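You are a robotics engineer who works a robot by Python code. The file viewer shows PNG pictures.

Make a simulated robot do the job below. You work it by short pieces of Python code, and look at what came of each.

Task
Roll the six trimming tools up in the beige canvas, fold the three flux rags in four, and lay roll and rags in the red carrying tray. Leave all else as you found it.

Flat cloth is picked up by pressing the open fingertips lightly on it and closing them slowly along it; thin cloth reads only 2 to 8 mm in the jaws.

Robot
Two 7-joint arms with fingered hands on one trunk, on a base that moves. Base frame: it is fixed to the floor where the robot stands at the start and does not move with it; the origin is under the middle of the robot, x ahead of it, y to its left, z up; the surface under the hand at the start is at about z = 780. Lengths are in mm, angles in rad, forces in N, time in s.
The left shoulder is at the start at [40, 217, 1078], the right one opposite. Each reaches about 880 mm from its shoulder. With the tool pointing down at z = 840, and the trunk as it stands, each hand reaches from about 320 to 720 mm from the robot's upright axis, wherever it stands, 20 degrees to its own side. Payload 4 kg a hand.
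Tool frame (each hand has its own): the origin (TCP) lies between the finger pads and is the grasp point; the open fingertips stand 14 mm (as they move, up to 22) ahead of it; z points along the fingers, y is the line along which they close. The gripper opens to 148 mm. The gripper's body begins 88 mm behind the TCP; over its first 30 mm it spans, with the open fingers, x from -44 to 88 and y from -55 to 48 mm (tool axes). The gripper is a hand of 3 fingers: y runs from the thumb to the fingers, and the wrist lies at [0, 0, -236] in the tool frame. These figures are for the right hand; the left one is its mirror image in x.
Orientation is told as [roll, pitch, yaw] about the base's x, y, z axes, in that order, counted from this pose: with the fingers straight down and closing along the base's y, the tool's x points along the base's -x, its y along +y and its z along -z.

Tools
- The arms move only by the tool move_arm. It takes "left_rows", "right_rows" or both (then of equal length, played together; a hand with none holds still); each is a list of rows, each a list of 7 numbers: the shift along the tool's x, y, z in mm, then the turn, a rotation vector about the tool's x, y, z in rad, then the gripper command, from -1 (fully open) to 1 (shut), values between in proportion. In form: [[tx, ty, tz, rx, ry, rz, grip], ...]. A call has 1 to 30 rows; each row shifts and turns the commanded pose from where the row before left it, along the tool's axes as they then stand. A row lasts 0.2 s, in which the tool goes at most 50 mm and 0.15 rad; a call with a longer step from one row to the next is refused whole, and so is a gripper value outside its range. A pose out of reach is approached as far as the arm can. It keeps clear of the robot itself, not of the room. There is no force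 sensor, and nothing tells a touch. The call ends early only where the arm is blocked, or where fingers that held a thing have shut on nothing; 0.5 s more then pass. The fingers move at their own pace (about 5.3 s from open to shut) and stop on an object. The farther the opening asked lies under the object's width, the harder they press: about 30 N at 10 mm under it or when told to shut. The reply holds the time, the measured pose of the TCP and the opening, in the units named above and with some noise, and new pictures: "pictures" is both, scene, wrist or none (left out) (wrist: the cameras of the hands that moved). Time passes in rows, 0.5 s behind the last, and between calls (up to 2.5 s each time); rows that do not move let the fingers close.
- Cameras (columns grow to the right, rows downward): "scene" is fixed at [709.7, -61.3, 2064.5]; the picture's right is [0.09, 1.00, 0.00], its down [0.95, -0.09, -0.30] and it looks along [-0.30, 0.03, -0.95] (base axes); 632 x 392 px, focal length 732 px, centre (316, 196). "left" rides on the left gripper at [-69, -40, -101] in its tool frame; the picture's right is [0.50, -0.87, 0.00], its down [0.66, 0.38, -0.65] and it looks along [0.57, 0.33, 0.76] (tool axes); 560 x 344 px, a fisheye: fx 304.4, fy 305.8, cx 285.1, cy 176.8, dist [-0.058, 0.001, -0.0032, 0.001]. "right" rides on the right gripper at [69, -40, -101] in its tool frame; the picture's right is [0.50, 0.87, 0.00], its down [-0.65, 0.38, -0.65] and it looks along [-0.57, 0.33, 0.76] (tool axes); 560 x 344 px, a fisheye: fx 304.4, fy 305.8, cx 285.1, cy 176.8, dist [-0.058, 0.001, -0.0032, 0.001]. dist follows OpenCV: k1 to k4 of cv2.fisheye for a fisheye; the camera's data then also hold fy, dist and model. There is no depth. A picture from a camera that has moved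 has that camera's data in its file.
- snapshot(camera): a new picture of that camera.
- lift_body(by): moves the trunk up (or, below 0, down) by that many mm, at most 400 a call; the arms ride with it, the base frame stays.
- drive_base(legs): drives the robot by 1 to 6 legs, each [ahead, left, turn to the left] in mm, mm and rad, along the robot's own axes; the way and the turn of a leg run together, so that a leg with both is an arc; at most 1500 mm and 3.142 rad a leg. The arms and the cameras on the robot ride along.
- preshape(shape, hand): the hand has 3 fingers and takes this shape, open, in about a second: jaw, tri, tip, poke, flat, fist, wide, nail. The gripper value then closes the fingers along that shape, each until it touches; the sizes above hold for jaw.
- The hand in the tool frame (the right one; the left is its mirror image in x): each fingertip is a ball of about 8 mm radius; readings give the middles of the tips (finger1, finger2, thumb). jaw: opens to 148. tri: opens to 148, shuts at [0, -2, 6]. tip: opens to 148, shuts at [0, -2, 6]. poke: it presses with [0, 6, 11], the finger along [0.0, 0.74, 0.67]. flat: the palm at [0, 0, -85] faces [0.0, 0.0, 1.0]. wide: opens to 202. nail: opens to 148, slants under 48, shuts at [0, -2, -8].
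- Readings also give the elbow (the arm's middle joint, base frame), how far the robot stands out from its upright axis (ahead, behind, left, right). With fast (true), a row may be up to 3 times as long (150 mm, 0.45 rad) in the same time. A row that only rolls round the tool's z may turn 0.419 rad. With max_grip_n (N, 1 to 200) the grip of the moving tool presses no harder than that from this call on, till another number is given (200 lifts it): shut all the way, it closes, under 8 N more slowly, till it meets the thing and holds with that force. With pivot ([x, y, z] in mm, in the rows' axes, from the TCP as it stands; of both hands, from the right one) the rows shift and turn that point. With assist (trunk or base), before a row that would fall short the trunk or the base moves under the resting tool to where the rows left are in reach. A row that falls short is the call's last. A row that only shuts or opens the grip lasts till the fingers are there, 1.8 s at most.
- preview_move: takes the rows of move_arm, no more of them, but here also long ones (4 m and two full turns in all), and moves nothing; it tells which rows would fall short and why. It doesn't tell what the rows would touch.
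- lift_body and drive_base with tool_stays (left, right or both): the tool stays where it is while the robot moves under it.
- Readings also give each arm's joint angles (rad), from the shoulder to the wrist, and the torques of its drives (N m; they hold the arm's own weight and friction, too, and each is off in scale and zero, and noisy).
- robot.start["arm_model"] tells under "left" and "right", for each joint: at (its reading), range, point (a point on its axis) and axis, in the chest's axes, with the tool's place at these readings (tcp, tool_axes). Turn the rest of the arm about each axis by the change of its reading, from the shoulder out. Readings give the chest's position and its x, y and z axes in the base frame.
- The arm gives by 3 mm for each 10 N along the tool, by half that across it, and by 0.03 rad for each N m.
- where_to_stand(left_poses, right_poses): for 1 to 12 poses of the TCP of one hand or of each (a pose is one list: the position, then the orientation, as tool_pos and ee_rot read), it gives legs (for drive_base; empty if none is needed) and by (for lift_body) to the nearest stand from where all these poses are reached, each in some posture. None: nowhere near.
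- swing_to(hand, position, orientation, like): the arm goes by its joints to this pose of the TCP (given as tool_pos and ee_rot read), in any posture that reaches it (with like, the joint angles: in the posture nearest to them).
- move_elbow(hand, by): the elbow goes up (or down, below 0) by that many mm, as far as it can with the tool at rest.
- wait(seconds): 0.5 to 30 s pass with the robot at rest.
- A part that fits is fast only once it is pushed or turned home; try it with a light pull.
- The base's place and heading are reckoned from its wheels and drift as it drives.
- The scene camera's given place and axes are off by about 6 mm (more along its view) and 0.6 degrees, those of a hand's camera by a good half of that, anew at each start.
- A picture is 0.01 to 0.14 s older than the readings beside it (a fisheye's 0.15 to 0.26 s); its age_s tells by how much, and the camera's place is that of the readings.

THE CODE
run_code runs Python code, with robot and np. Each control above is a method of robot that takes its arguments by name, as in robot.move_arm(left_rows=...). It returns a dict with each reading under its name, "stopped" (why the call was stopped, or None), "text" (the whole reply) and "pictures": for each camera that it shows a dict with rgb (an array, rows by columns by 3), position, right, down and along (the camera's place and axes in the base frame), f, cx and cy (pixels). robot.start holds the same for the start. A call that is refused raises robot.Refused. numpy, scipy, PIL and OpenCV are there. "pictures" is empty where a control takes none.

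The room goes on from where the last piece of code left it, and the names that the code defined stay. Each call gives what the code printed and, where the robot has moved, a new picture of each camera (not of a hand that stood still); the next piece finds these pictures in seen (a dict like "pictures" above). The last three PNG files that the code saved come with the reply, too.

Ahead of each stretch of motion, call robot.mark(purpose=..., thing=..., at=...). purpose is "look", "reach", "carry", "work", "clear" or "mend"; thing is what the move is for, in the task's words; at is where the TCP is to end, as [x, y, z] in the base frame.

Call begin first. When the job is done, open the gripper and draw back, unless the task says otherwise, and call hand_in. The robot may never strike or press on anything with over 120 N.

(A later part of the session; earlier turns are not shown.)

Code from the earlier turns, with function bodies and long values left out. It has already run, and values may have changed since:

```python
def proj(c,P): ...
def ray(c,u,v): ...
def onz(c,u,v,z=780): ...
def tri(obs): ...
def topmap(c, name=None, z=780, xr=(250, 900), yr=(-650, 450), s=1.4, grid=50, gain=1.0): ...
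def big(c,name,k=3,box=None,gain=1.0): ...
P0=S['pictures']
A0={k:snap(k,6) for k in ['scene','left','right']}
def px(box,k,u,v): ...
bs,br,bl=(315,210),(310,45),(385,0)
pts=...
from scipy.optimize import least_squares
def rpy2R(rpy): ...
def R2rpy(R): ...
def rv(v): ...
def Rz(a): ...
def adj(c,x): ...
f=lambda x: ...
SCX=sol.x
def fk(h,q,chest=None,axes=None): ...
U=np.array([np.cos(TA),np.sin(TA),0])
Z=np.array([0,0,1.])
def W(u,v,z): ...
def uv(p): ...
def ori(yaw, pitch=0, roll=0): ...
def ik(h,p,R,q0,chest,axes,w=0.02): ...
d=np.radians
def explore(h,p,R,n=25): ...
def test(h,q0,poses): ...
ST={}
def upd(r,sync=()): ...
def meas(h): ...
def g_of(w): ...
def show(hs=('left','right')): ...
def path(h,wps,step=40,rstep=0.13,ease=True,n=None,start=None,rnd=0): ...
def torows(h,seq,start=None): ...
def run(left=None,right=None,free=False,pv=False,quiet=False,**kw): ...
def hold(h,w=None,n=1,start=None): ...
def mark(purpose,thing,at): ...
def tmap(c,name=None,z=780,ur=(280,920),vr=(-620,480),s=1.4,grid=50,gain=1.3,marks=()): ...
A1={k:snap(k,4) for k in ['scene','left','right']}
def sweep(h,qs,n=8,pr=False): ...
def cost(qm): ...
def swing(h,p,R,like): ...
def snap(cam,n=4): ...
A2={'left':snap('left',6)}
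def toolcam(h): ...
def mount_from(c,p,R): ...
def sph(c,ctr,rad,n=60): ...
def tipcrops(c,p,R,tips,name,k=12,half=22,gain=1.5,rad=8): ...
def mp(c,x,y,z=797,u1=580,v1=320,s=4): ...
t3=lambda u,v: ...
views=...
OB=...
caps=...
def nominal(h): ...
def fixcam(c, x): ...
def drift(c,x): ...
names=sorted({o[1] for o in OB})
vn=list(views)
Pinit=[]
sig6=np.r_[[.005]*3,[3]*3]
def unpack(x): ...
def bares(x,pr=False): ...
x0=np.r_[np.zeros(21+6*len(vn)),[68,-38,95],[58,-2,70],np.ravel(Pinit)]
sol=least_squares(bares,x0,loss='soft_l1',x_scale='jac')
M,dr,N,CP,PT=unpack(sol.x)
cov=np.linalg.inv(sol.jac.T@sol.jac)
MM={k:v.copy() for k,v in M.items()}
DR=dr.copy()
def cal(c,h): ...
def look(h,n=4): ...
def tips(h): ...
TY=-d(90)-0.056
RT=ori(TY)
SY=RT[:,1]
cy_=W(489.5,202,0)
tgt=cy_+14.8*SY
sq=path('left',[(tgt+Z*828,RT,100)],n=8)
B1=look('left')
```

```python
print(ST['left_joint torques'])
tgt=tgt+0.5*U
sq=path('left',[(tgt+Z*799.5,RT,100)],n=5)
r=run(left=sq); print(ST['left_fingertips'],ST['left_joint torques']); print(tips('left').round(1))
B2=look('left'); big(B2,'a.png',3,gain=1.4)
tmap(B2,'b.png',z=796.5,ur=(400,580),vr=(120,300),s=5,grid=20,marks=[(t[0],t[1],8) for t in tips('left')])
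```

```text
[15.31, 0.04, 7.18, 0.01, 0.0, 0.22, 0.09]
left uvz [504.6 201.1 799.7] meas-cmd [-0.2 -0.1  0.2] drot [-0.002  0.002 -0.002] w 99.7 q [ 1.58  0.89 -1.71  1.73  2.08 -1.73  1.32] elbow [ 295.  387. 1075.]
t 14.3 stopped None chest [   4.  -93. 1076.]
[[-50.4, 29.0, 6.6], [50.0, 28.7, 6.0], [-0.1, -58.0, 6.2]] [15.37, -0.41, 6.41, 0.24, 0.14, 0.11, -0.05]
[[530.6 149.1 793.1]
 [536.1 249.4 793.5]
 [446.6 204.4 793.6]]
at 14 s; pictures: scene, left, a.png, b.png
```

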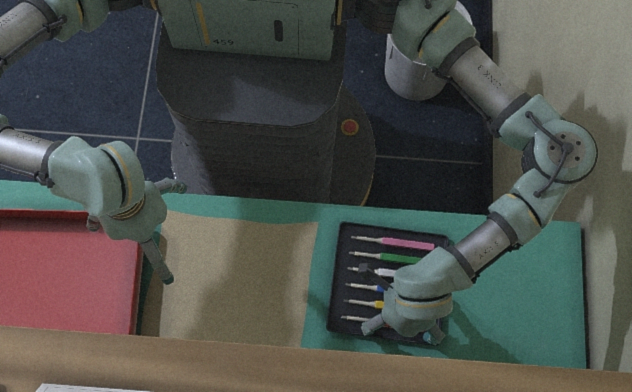

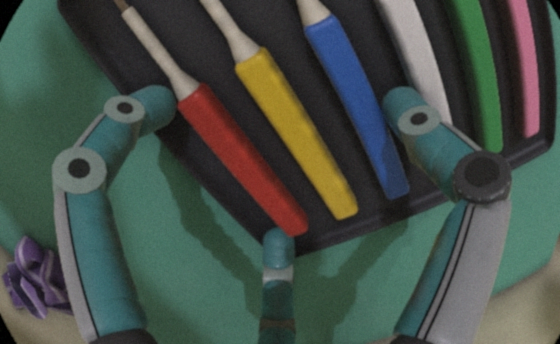

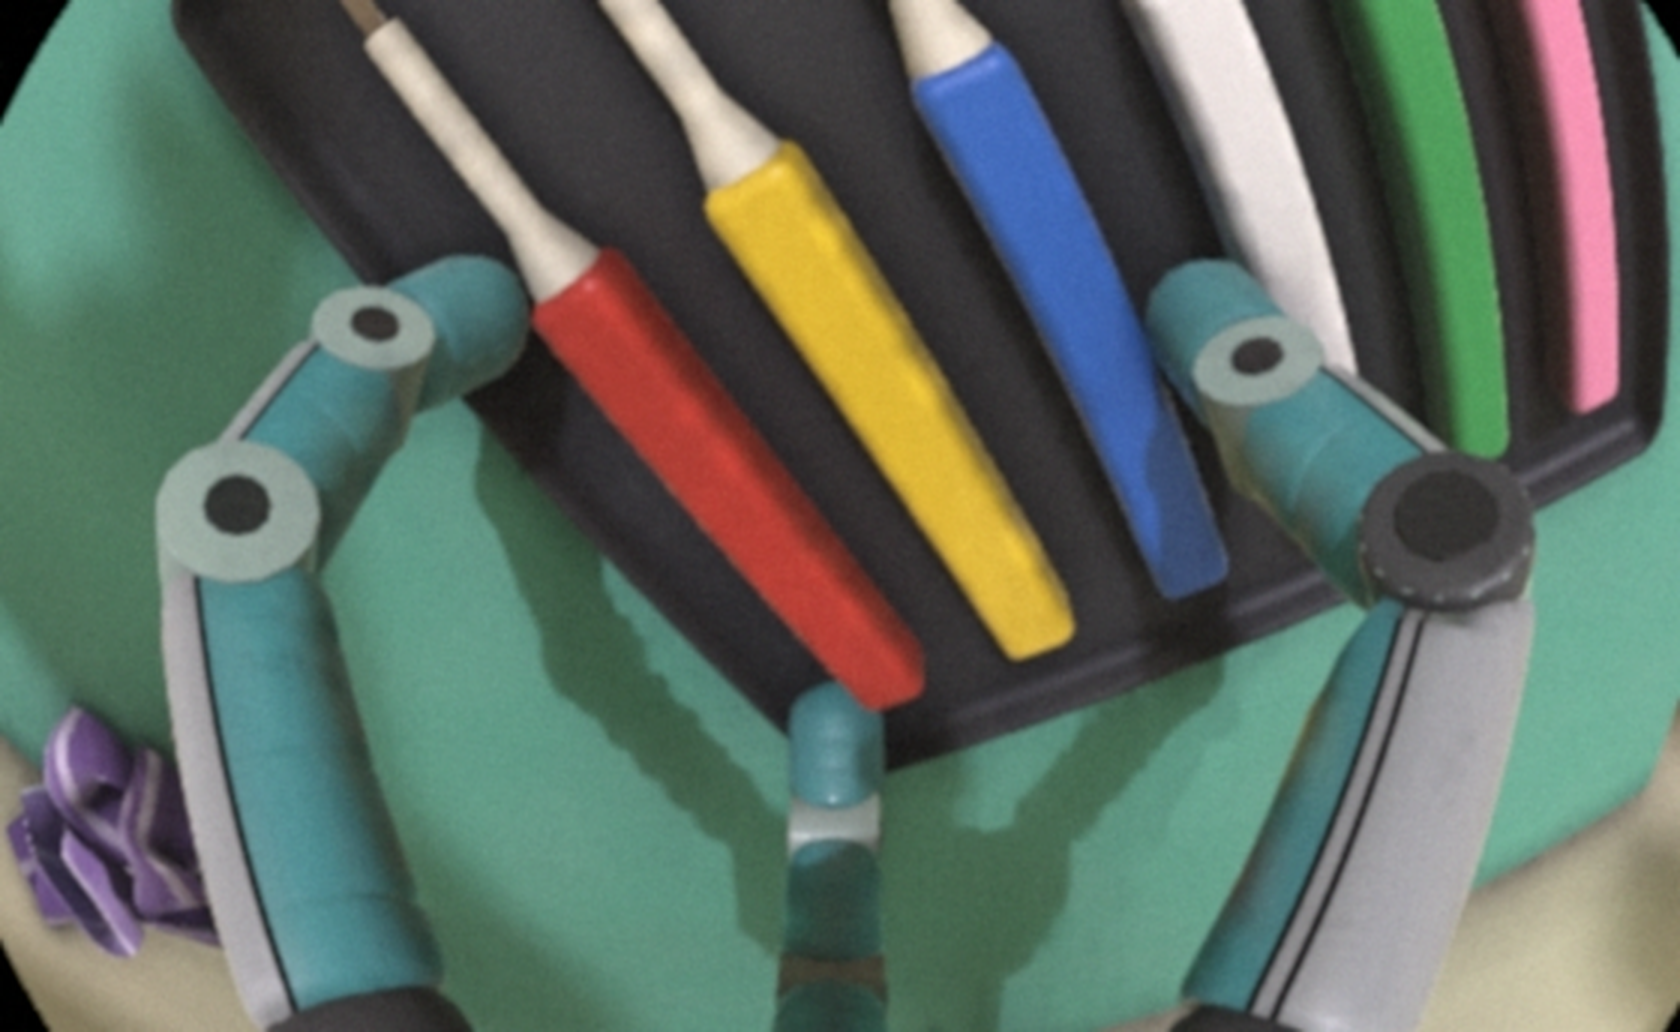

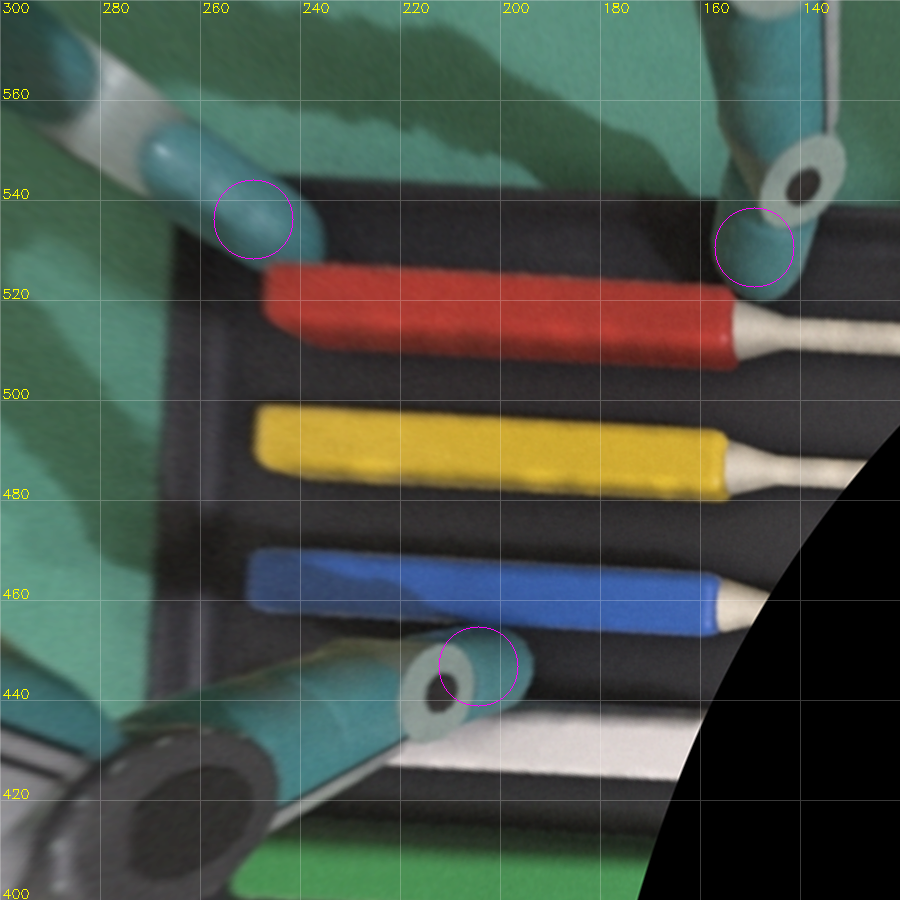

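```python
sq=path('left',[(tgt+Z*797.5,RT,100)],n=1); sq+=hold('left',0,2,sq[-1])
r=run(left=sq,max_grip_n=10); print(ST['left_fingertips'],ST['left_joint torques']); print(tips('left').round(1))
B3=look('left'); big(B3,'a.png',3,gain=1.4)
```

```text
left uvz [505.1 200.8 798.8] meas-cmd [ 0.3 -0.4  1.3] drot [-0.    -0.002 -0.002] w 39.1 q [ 1.58  0.89 -1.71  1.73  2.08 -1.73  1.32] elbow [ 295.  387. 1074.]
t 20.3 stopped None chest [   5.  -93. 1076.]
[[-5.3, 1.1, 5.8], [5.9, 2.1, 5.0], [-0.1, -49.1, 5.9]] [13.61, 0.12, 6.52, 0.71, 0.3, 0.0, 0.12]
[[505.9 195.4 793. ]
 [507.6 206.6 793.8]
 [456.1 203.6 792.8]]
at 21 s; pictures: scene, left, a.png
```

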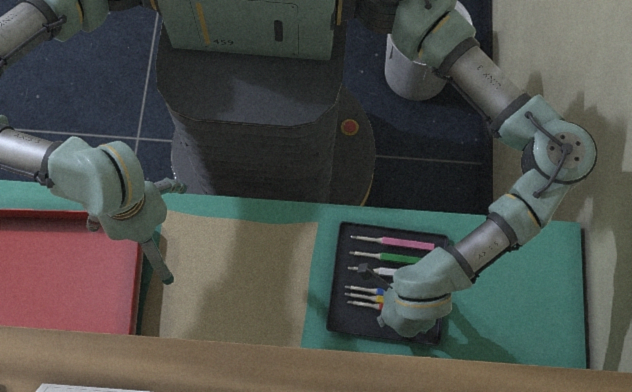

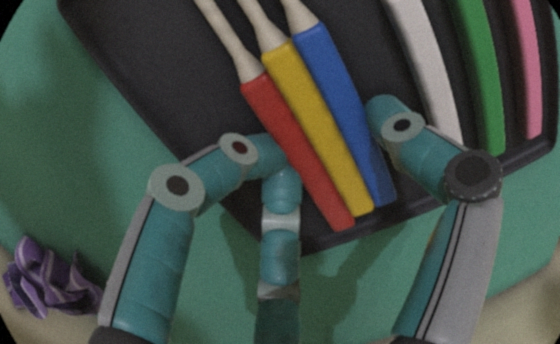

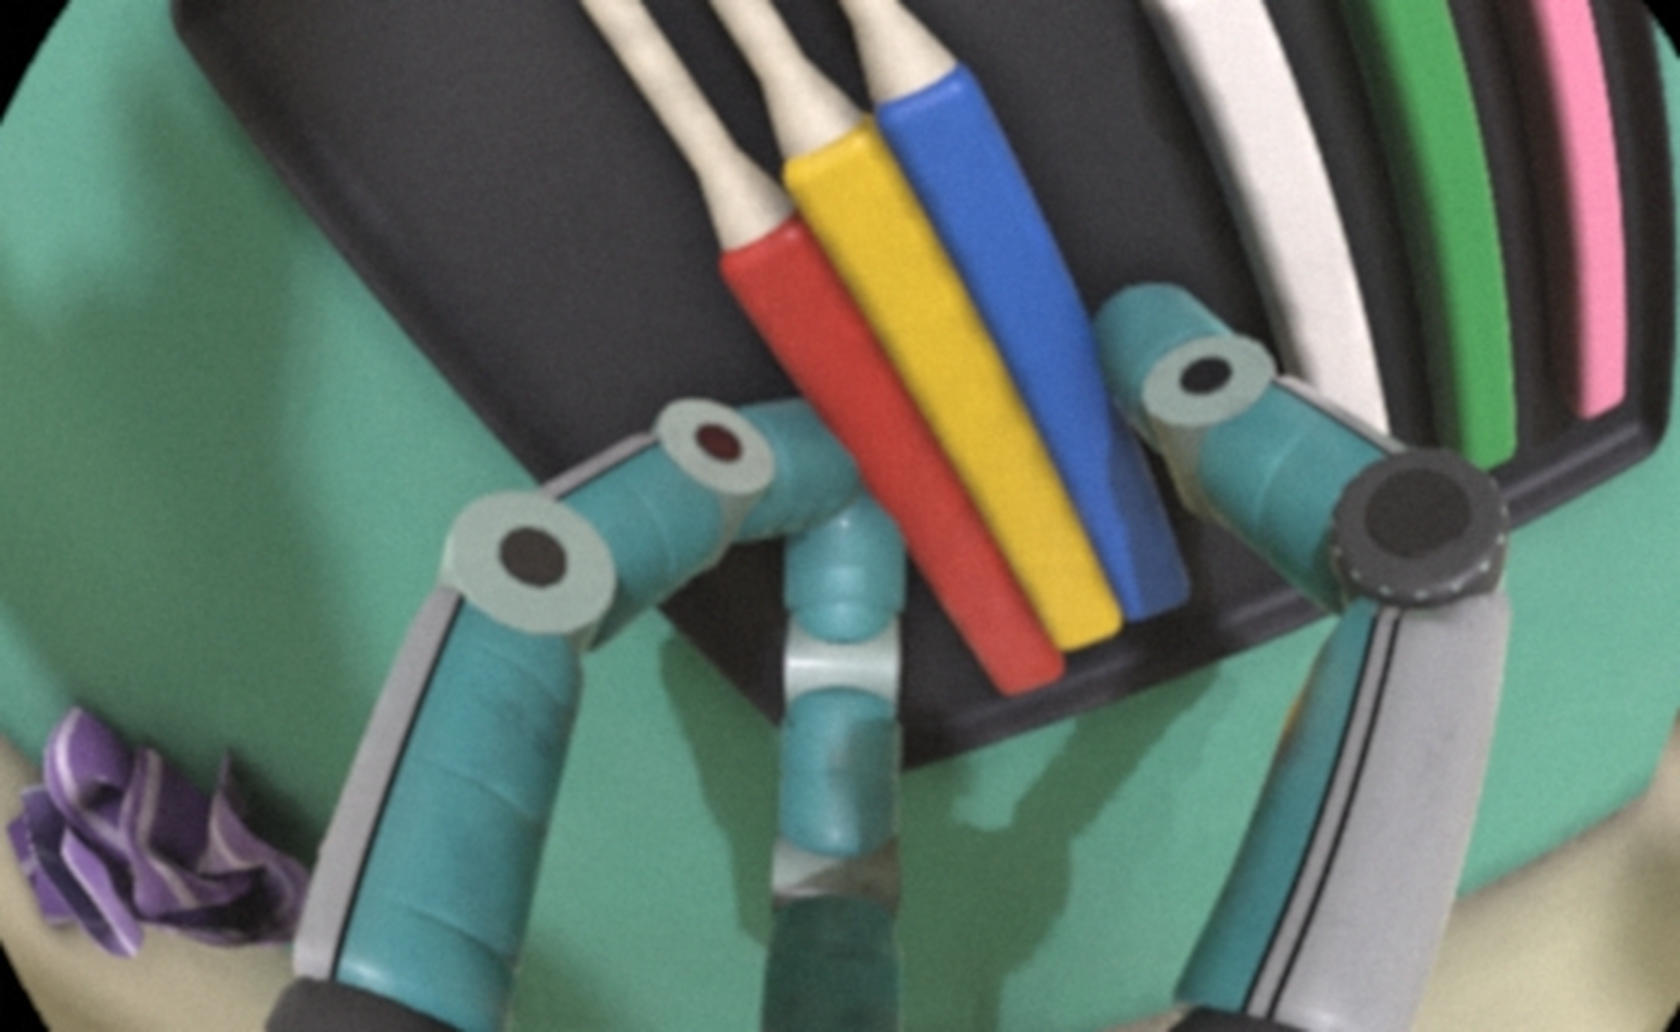

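```python
mark('carry','trimming tools',tgt+Z*830)
sq=path('left',[(tgt+Z*830,RT)],step=8)
r=run(left=sq,free=True); print(ST['left_fingertips']); print(tips('left').round(1))
B4=look('left'); big(B4,'a.png',3,gain=1.4)
tmap(look('scene'),'b.png',z=782,ur=(280,580),vr=(-300,320),s=2.4,grid=20)
```

```text
left uvz [504.7 201.3 829.8] meas-cmd [-0.   0.2 -0.2] drot [ 0.     0.002 -0.002] w 41.8 q [ 1.65  0.89 -1.71  1.74  2.16 -1.79  1.34] elbow [ 293.  387. 1092.]
t 22.6 stopped None chest [   5.  -93. 1076.]
[[-5.4, 0.2, 4.1], [5.8, 0.2, 4.6], [0.1, -49.8, 6.1]]
[[504.6 195.9 825.7]
 [505.3 207.1 825.2]
 [455.  204.3 823.8]]
at 24 s; pictures: scene, left, a.png, b.png
```

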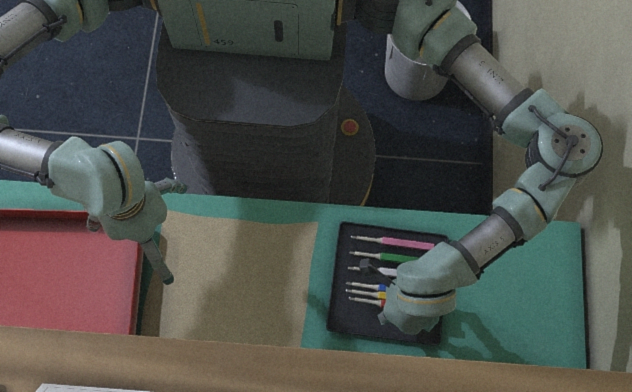

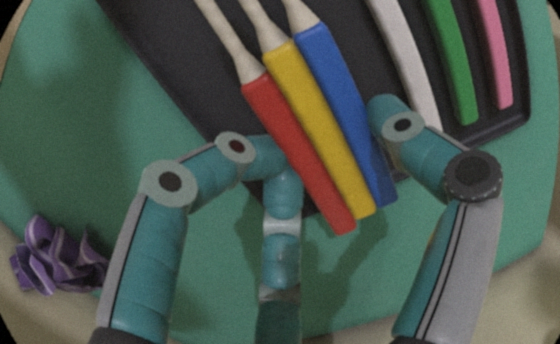

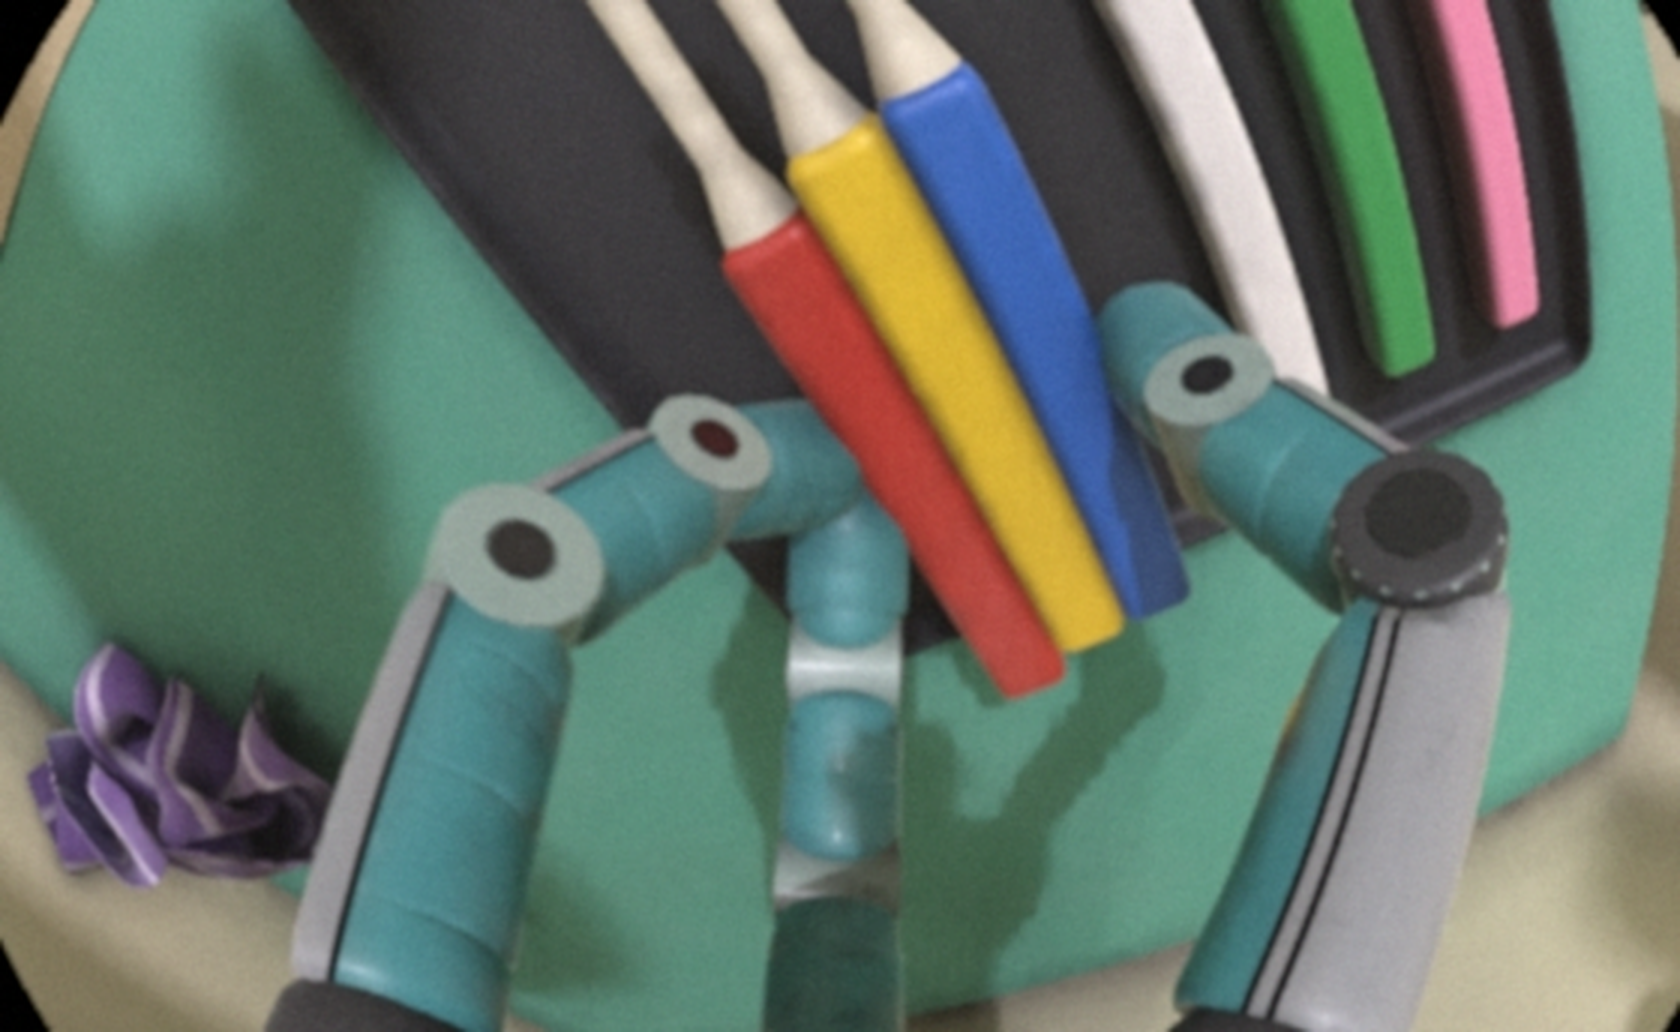

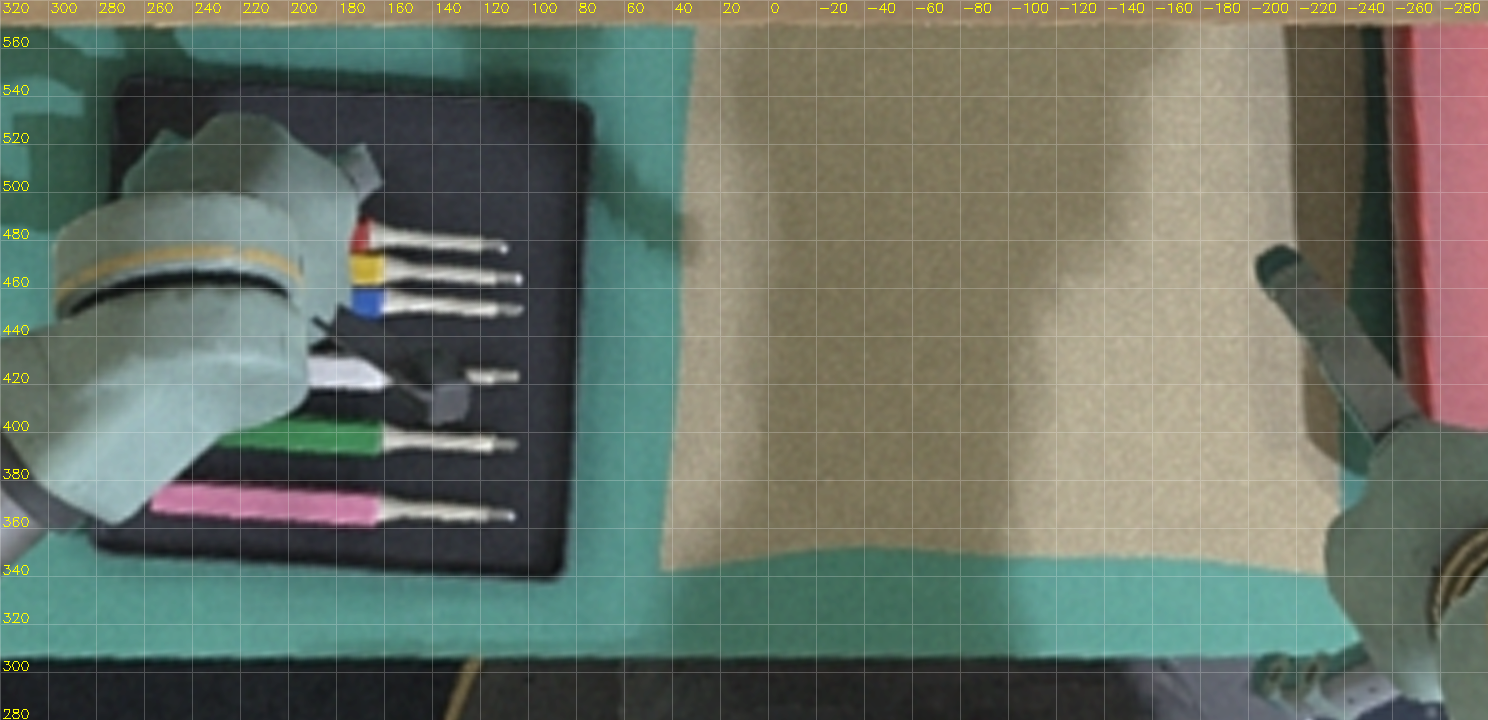

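```python
RC=ori(-d(90)-0.01)
PL=W(477,-80,798.5)
mark('carry','trimming tools',PL)
sl=path('left',[(W(500,170,848),None),(PL+Z*40,RC),(PL+Z*8,RC)],step=35,rnd=1.0)
sl+=path('left',[(PL,RC)],start=sl[-1],n=2)
sr=path('right',[(W(400,-310,950),ori(d(90)))],n=len(sl))
print(len(sl),np.abs(np.array(torows('right',sr))[:,3:6]).max())
r=run(left=sl,right=sr); print(ST['left_fingertips']); print(tips('left').round(1))
B5=look('left'); big(B5,'a.png',3,gain=1.4)
```

```text
13 0.13106643195709555
left uvz [477.6 -80.6 797.3] meas-cmd [ 0.6 -0.6 -1.2] drot [ 0.003 -0.006  0.001] w 44.5 q [ 1.63  0.25 -1.79  1.68  2.08 -1.63  1.9 ] elbow [ 402.  184. 1092.]
right uvz [ 398.7 -309.9  951.3] meas-cmd [-1.3  0.1  1.3] drot [-0.004  0.003 -0.002] w 148.0 q [ 2.03  0.84 -1.77  2.13 -1.84  1.87  0.66] elbow [ 280. -563. 1190.]
t 28.5 stopped None chest [   5.  -95. 1077.]
[[-5.2, 0.3, 2.9], [6.3, 1.4, 2.6], [0.1, -49.8, 6.1]]
[[477.8 -85.8 794.4]
 [479.  -74.3 794.7]
 [427.8 -80.  791. ]]
at 29 s; pictures: scene, right, left, a.png
```

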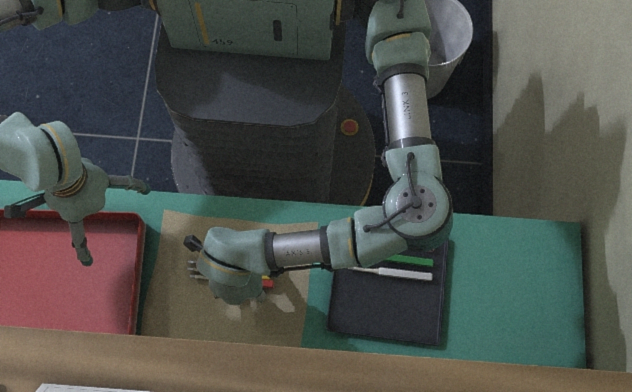

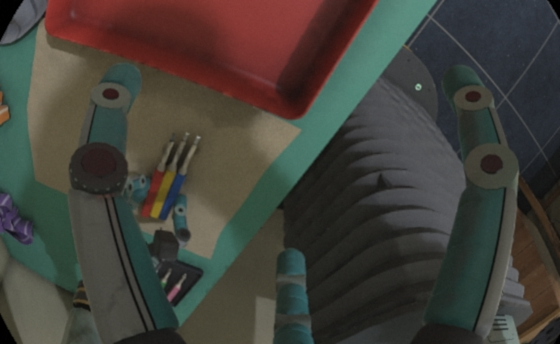

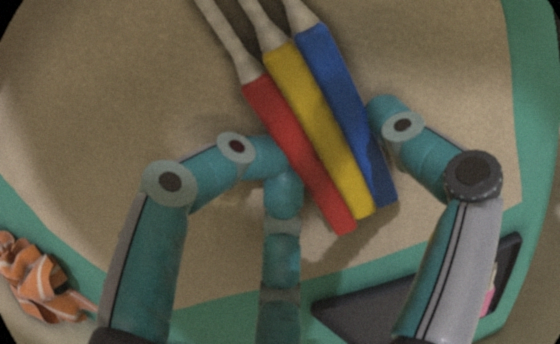

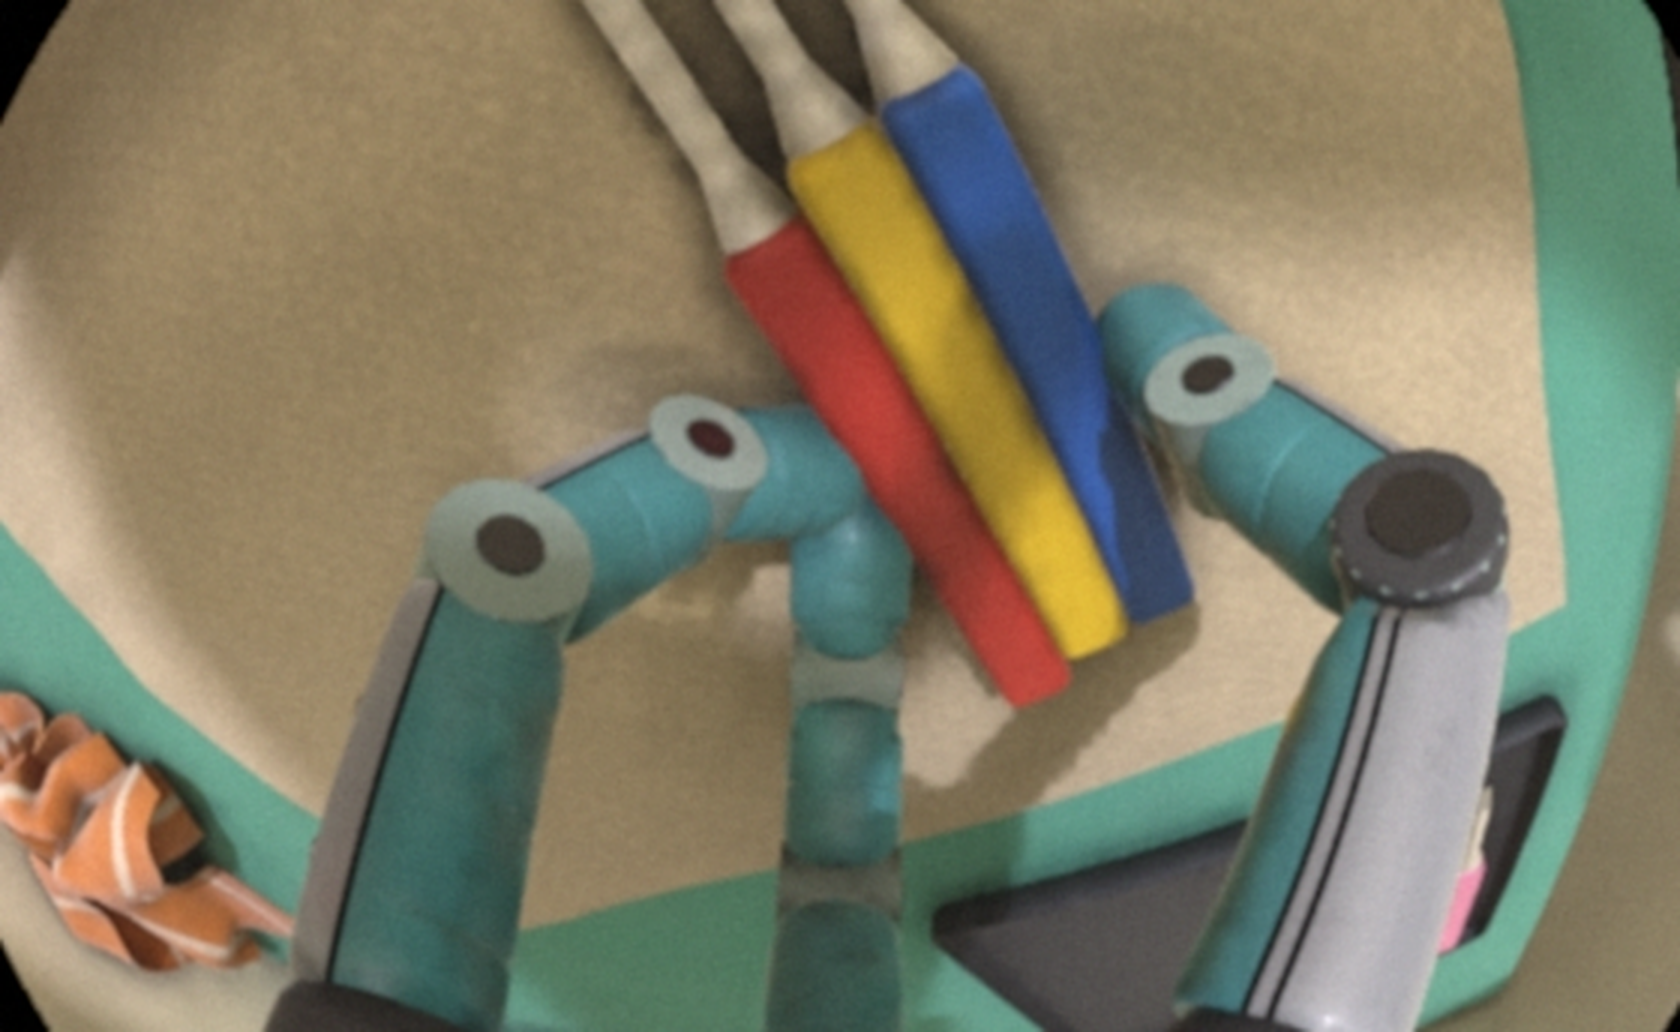

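```python
mark('clear','trimming tools',PL+Z*40)
sl=path('left',[(PL+Z*1.5,RC,100)],n=4,ease=False)
sl+=path('left',[(PL+Z*40,RC,100)],start=sl[-1],step=18)
r=run(left=sl,quiet=True)
tg2=W(403.3,206.5,0)+14.8*SY
mark('reach','trimming tools',tg2+Z*799)
sl=path('left',[(W(440,130,850),RT),(tg2+Z*845,RT),(tg2+Z*822,RT)],step=42,rnd=1)
r=run(left=sl,free=True); print(ST['left_fingertips']); print(tips('left').round(1))
B1=look('left')
tmap(B1,'a.png',z=796.,ur=(330,510),vr=(120,300),s=5,grid=20,marks=[(t[0],t[1],8) for t in tips('left')])
tmap(look('scene'),'b.png',z=793,ur=(280,580),vr=(-300,320),s=2.4,grid=20)
```

```text
left uvz [418.2 205.4 821.2] meas-cmd [ 0.2 -0.2 -0.8] drot [-0.002 -0.002  0.004] w 102.1 q [ 1.67  1.06 -1.76  2.09  2.09 -1.74  1.52] elbow [ 245.  426. 1092.]
t 35.3 stopped None chest [   4.  -93. 1077.]
[[-50.8, 29.4, 5.3], [50.0, 28.5, 5.7], [-0.1, -58.5, 5.6]]
[[445.  153.2 816.1]
 [449.3 253.9 815.5]
 [359.8 208.4 815.5]]
at 35 s; pictures: scene, left, a.png, b.png
```

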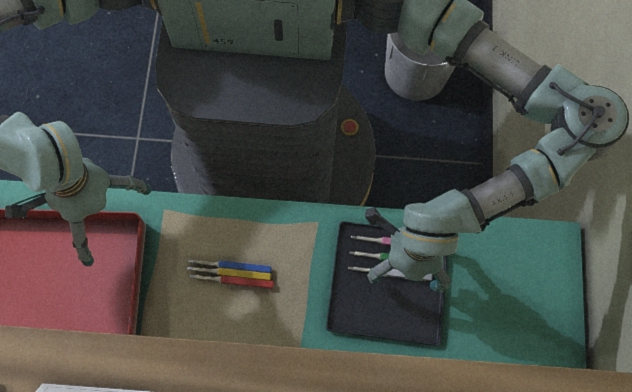

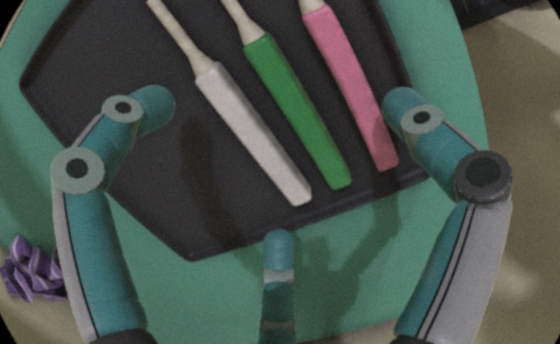

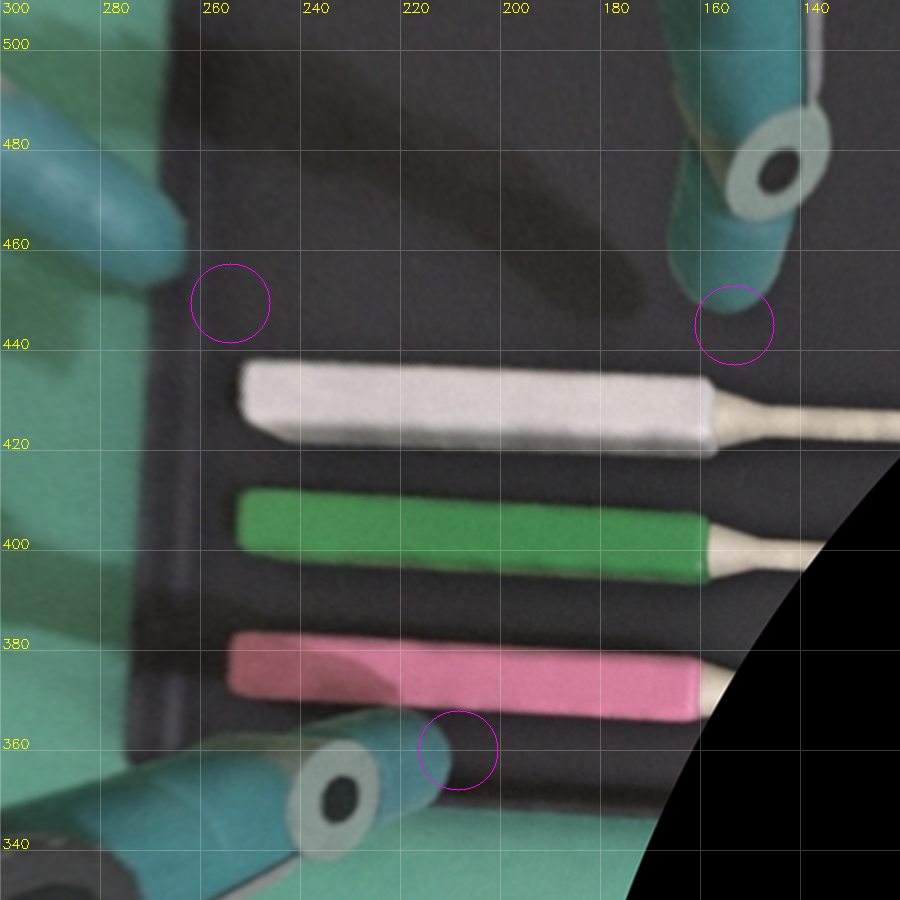

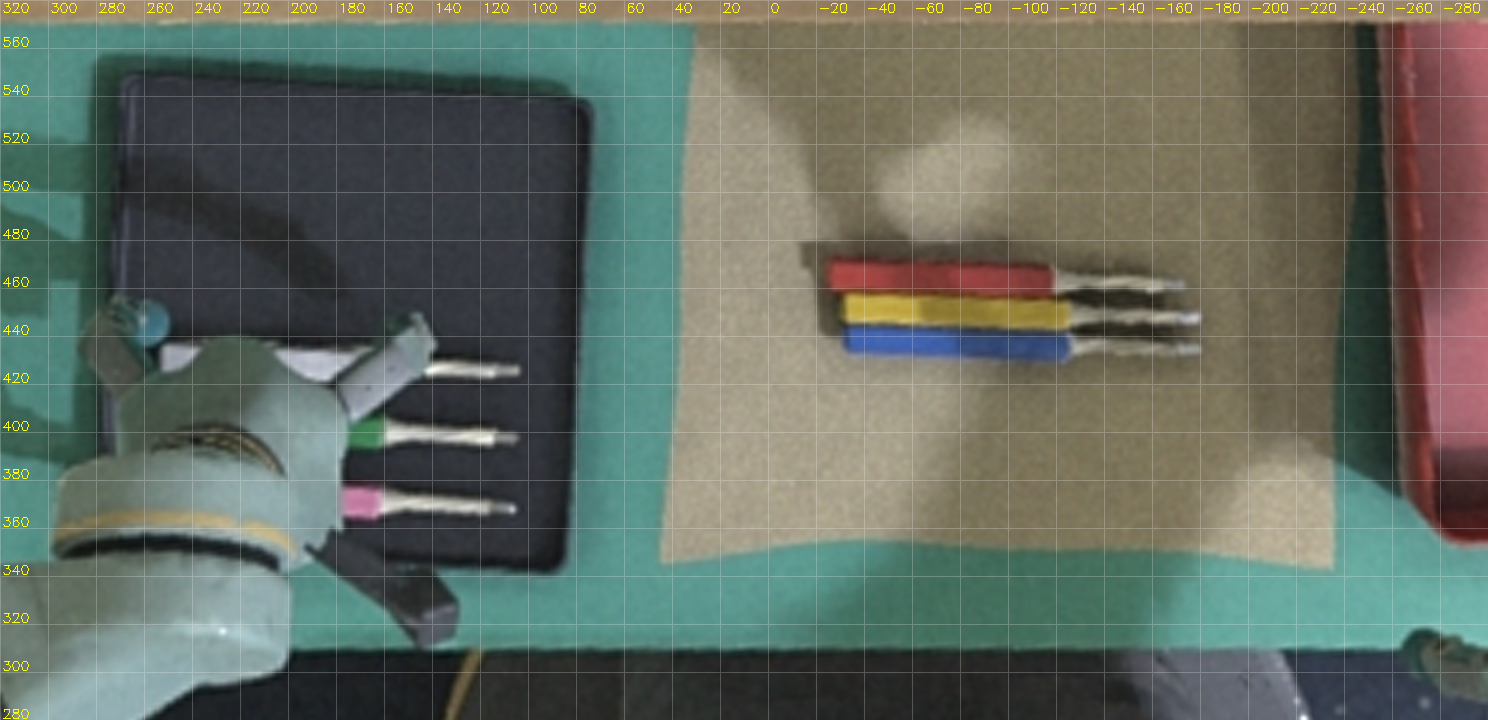

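```python
tg2=tg2-0.5*U
sq=path('left',[(tg2+Z*799,RT,100)],n=4); sq+=hold('left',None,1,sq[-1]); sq+=hold('left',44,2,sq[-1])
r=run(left=sq,max_grip_n=10); print(ST['left_fingertips'],ST['left_joint torques']); print(tips('left').round(1))
B3=look('left'); big(B3,'a.png',2,gain=1.4)
```

```text
left uvz [418.1 205.5 799. ] meas-cmd [ 0.5 -0.1  0. ] drot [-0.002 -0.002  0.004] w 48.2 q [ 1.61  1.06 -1.76  2.08  2.02 -1.7   1.5 ] elbow [ 247.  425. 1080.]
t 42.2 stopped None chest [   4.  -93. 1077.]
[[-18.8, 15.0, 2.8], [18.8, 15.4, 4.0], [0.6, -35.0, 5.9]] [12.77, -0.43, 6.12, -0.03, 0.18, 0.15, 0.0]
[[432.1 186.  796.3]
 [434.5 223.5 795. ]
 [383.2 207.9 793. ]]
at 42 s; pictures: scene, left, a.png
```

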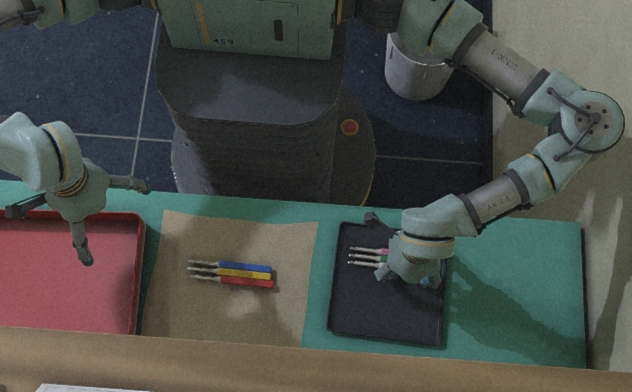

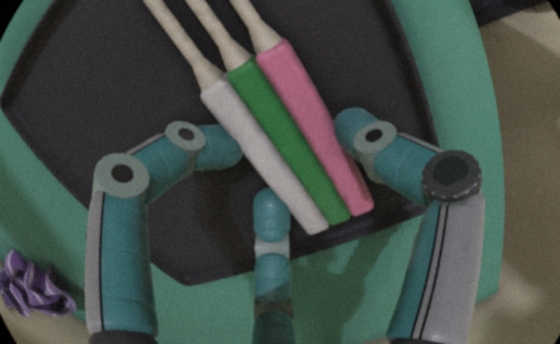

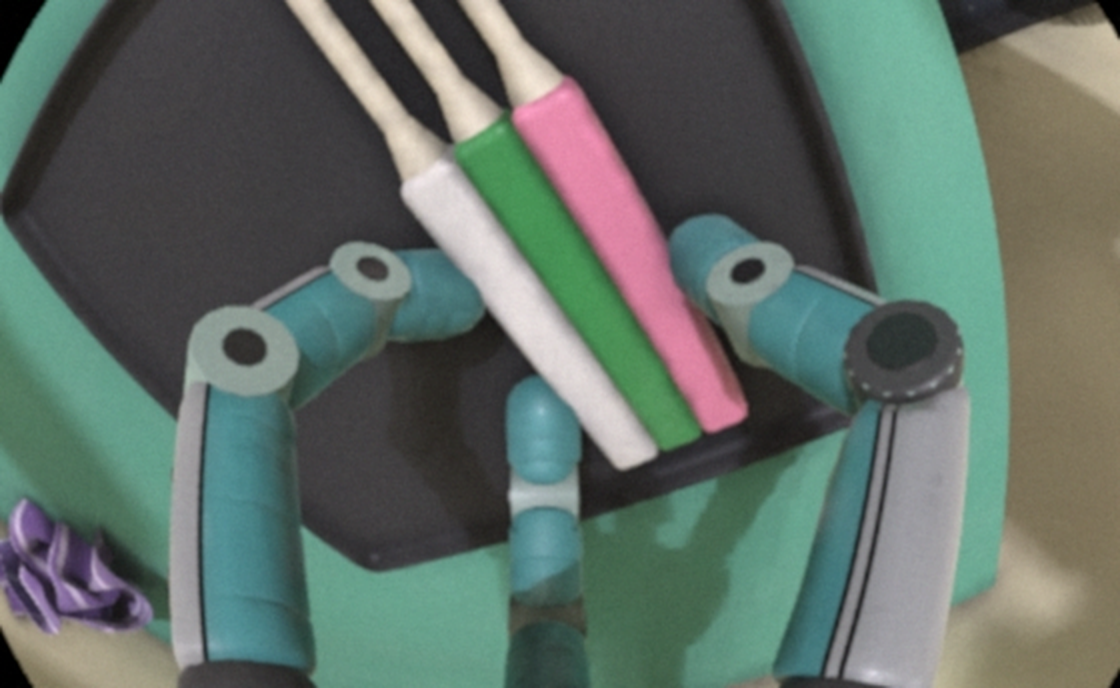

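```python
RC=ori(-d(90)-0.025)
PL2=W(452.3+9.9,-79.5,809)
mark('carry','trimming tools',PL2)
sl=path('left',[(tg2+Z*822,RT)],step=8,ease=False)
sl+=path('left',[(W(425,170,850),None),(PL2+Z*40,RC),(PL2+Z*14,RC)],step=35,rnd=1.0,start=sl[-1])
r=run(left=sl,free=True); print(ST['left_fingertips']); print(tips('left').round(1))
B5=look('left'); big(B5,'a.png',3,gain=1.4)
tmap(B5,'b.png',z=794.,ur=(380,540),vr=(-190,10),s=5,grid=20,marks=[(t[0],t[1],8) for t in tips('left')])
big(look('right'),'c.png',8,(90,110,230,250),1.8)
```

```text
left uvz [462.7 -79.6 822.7] meas-cmd [ 0.5 -0.1 -0.3] drot [ 0.003 -0.003 -0.001] w 48.4 q [ 1.69  0.27 -1.78  1.75  2.14 -1.65  1.94] elbow [ 400.  189. 1113.]
t 46.5 stopped None chest [   5.  -95. 1077.]
[[-18.8, 15.0, 2.8], [18.8, 15.4, 4.0], [0.6, -35.0, 5.9]]
[[477.2 -98.8 819.9]
 [478.6 -61.2 818.8]
 [427.7 -78.1 816.7]]
at 47 s; pictures: scene, left, a.png, b.png, c.png
```

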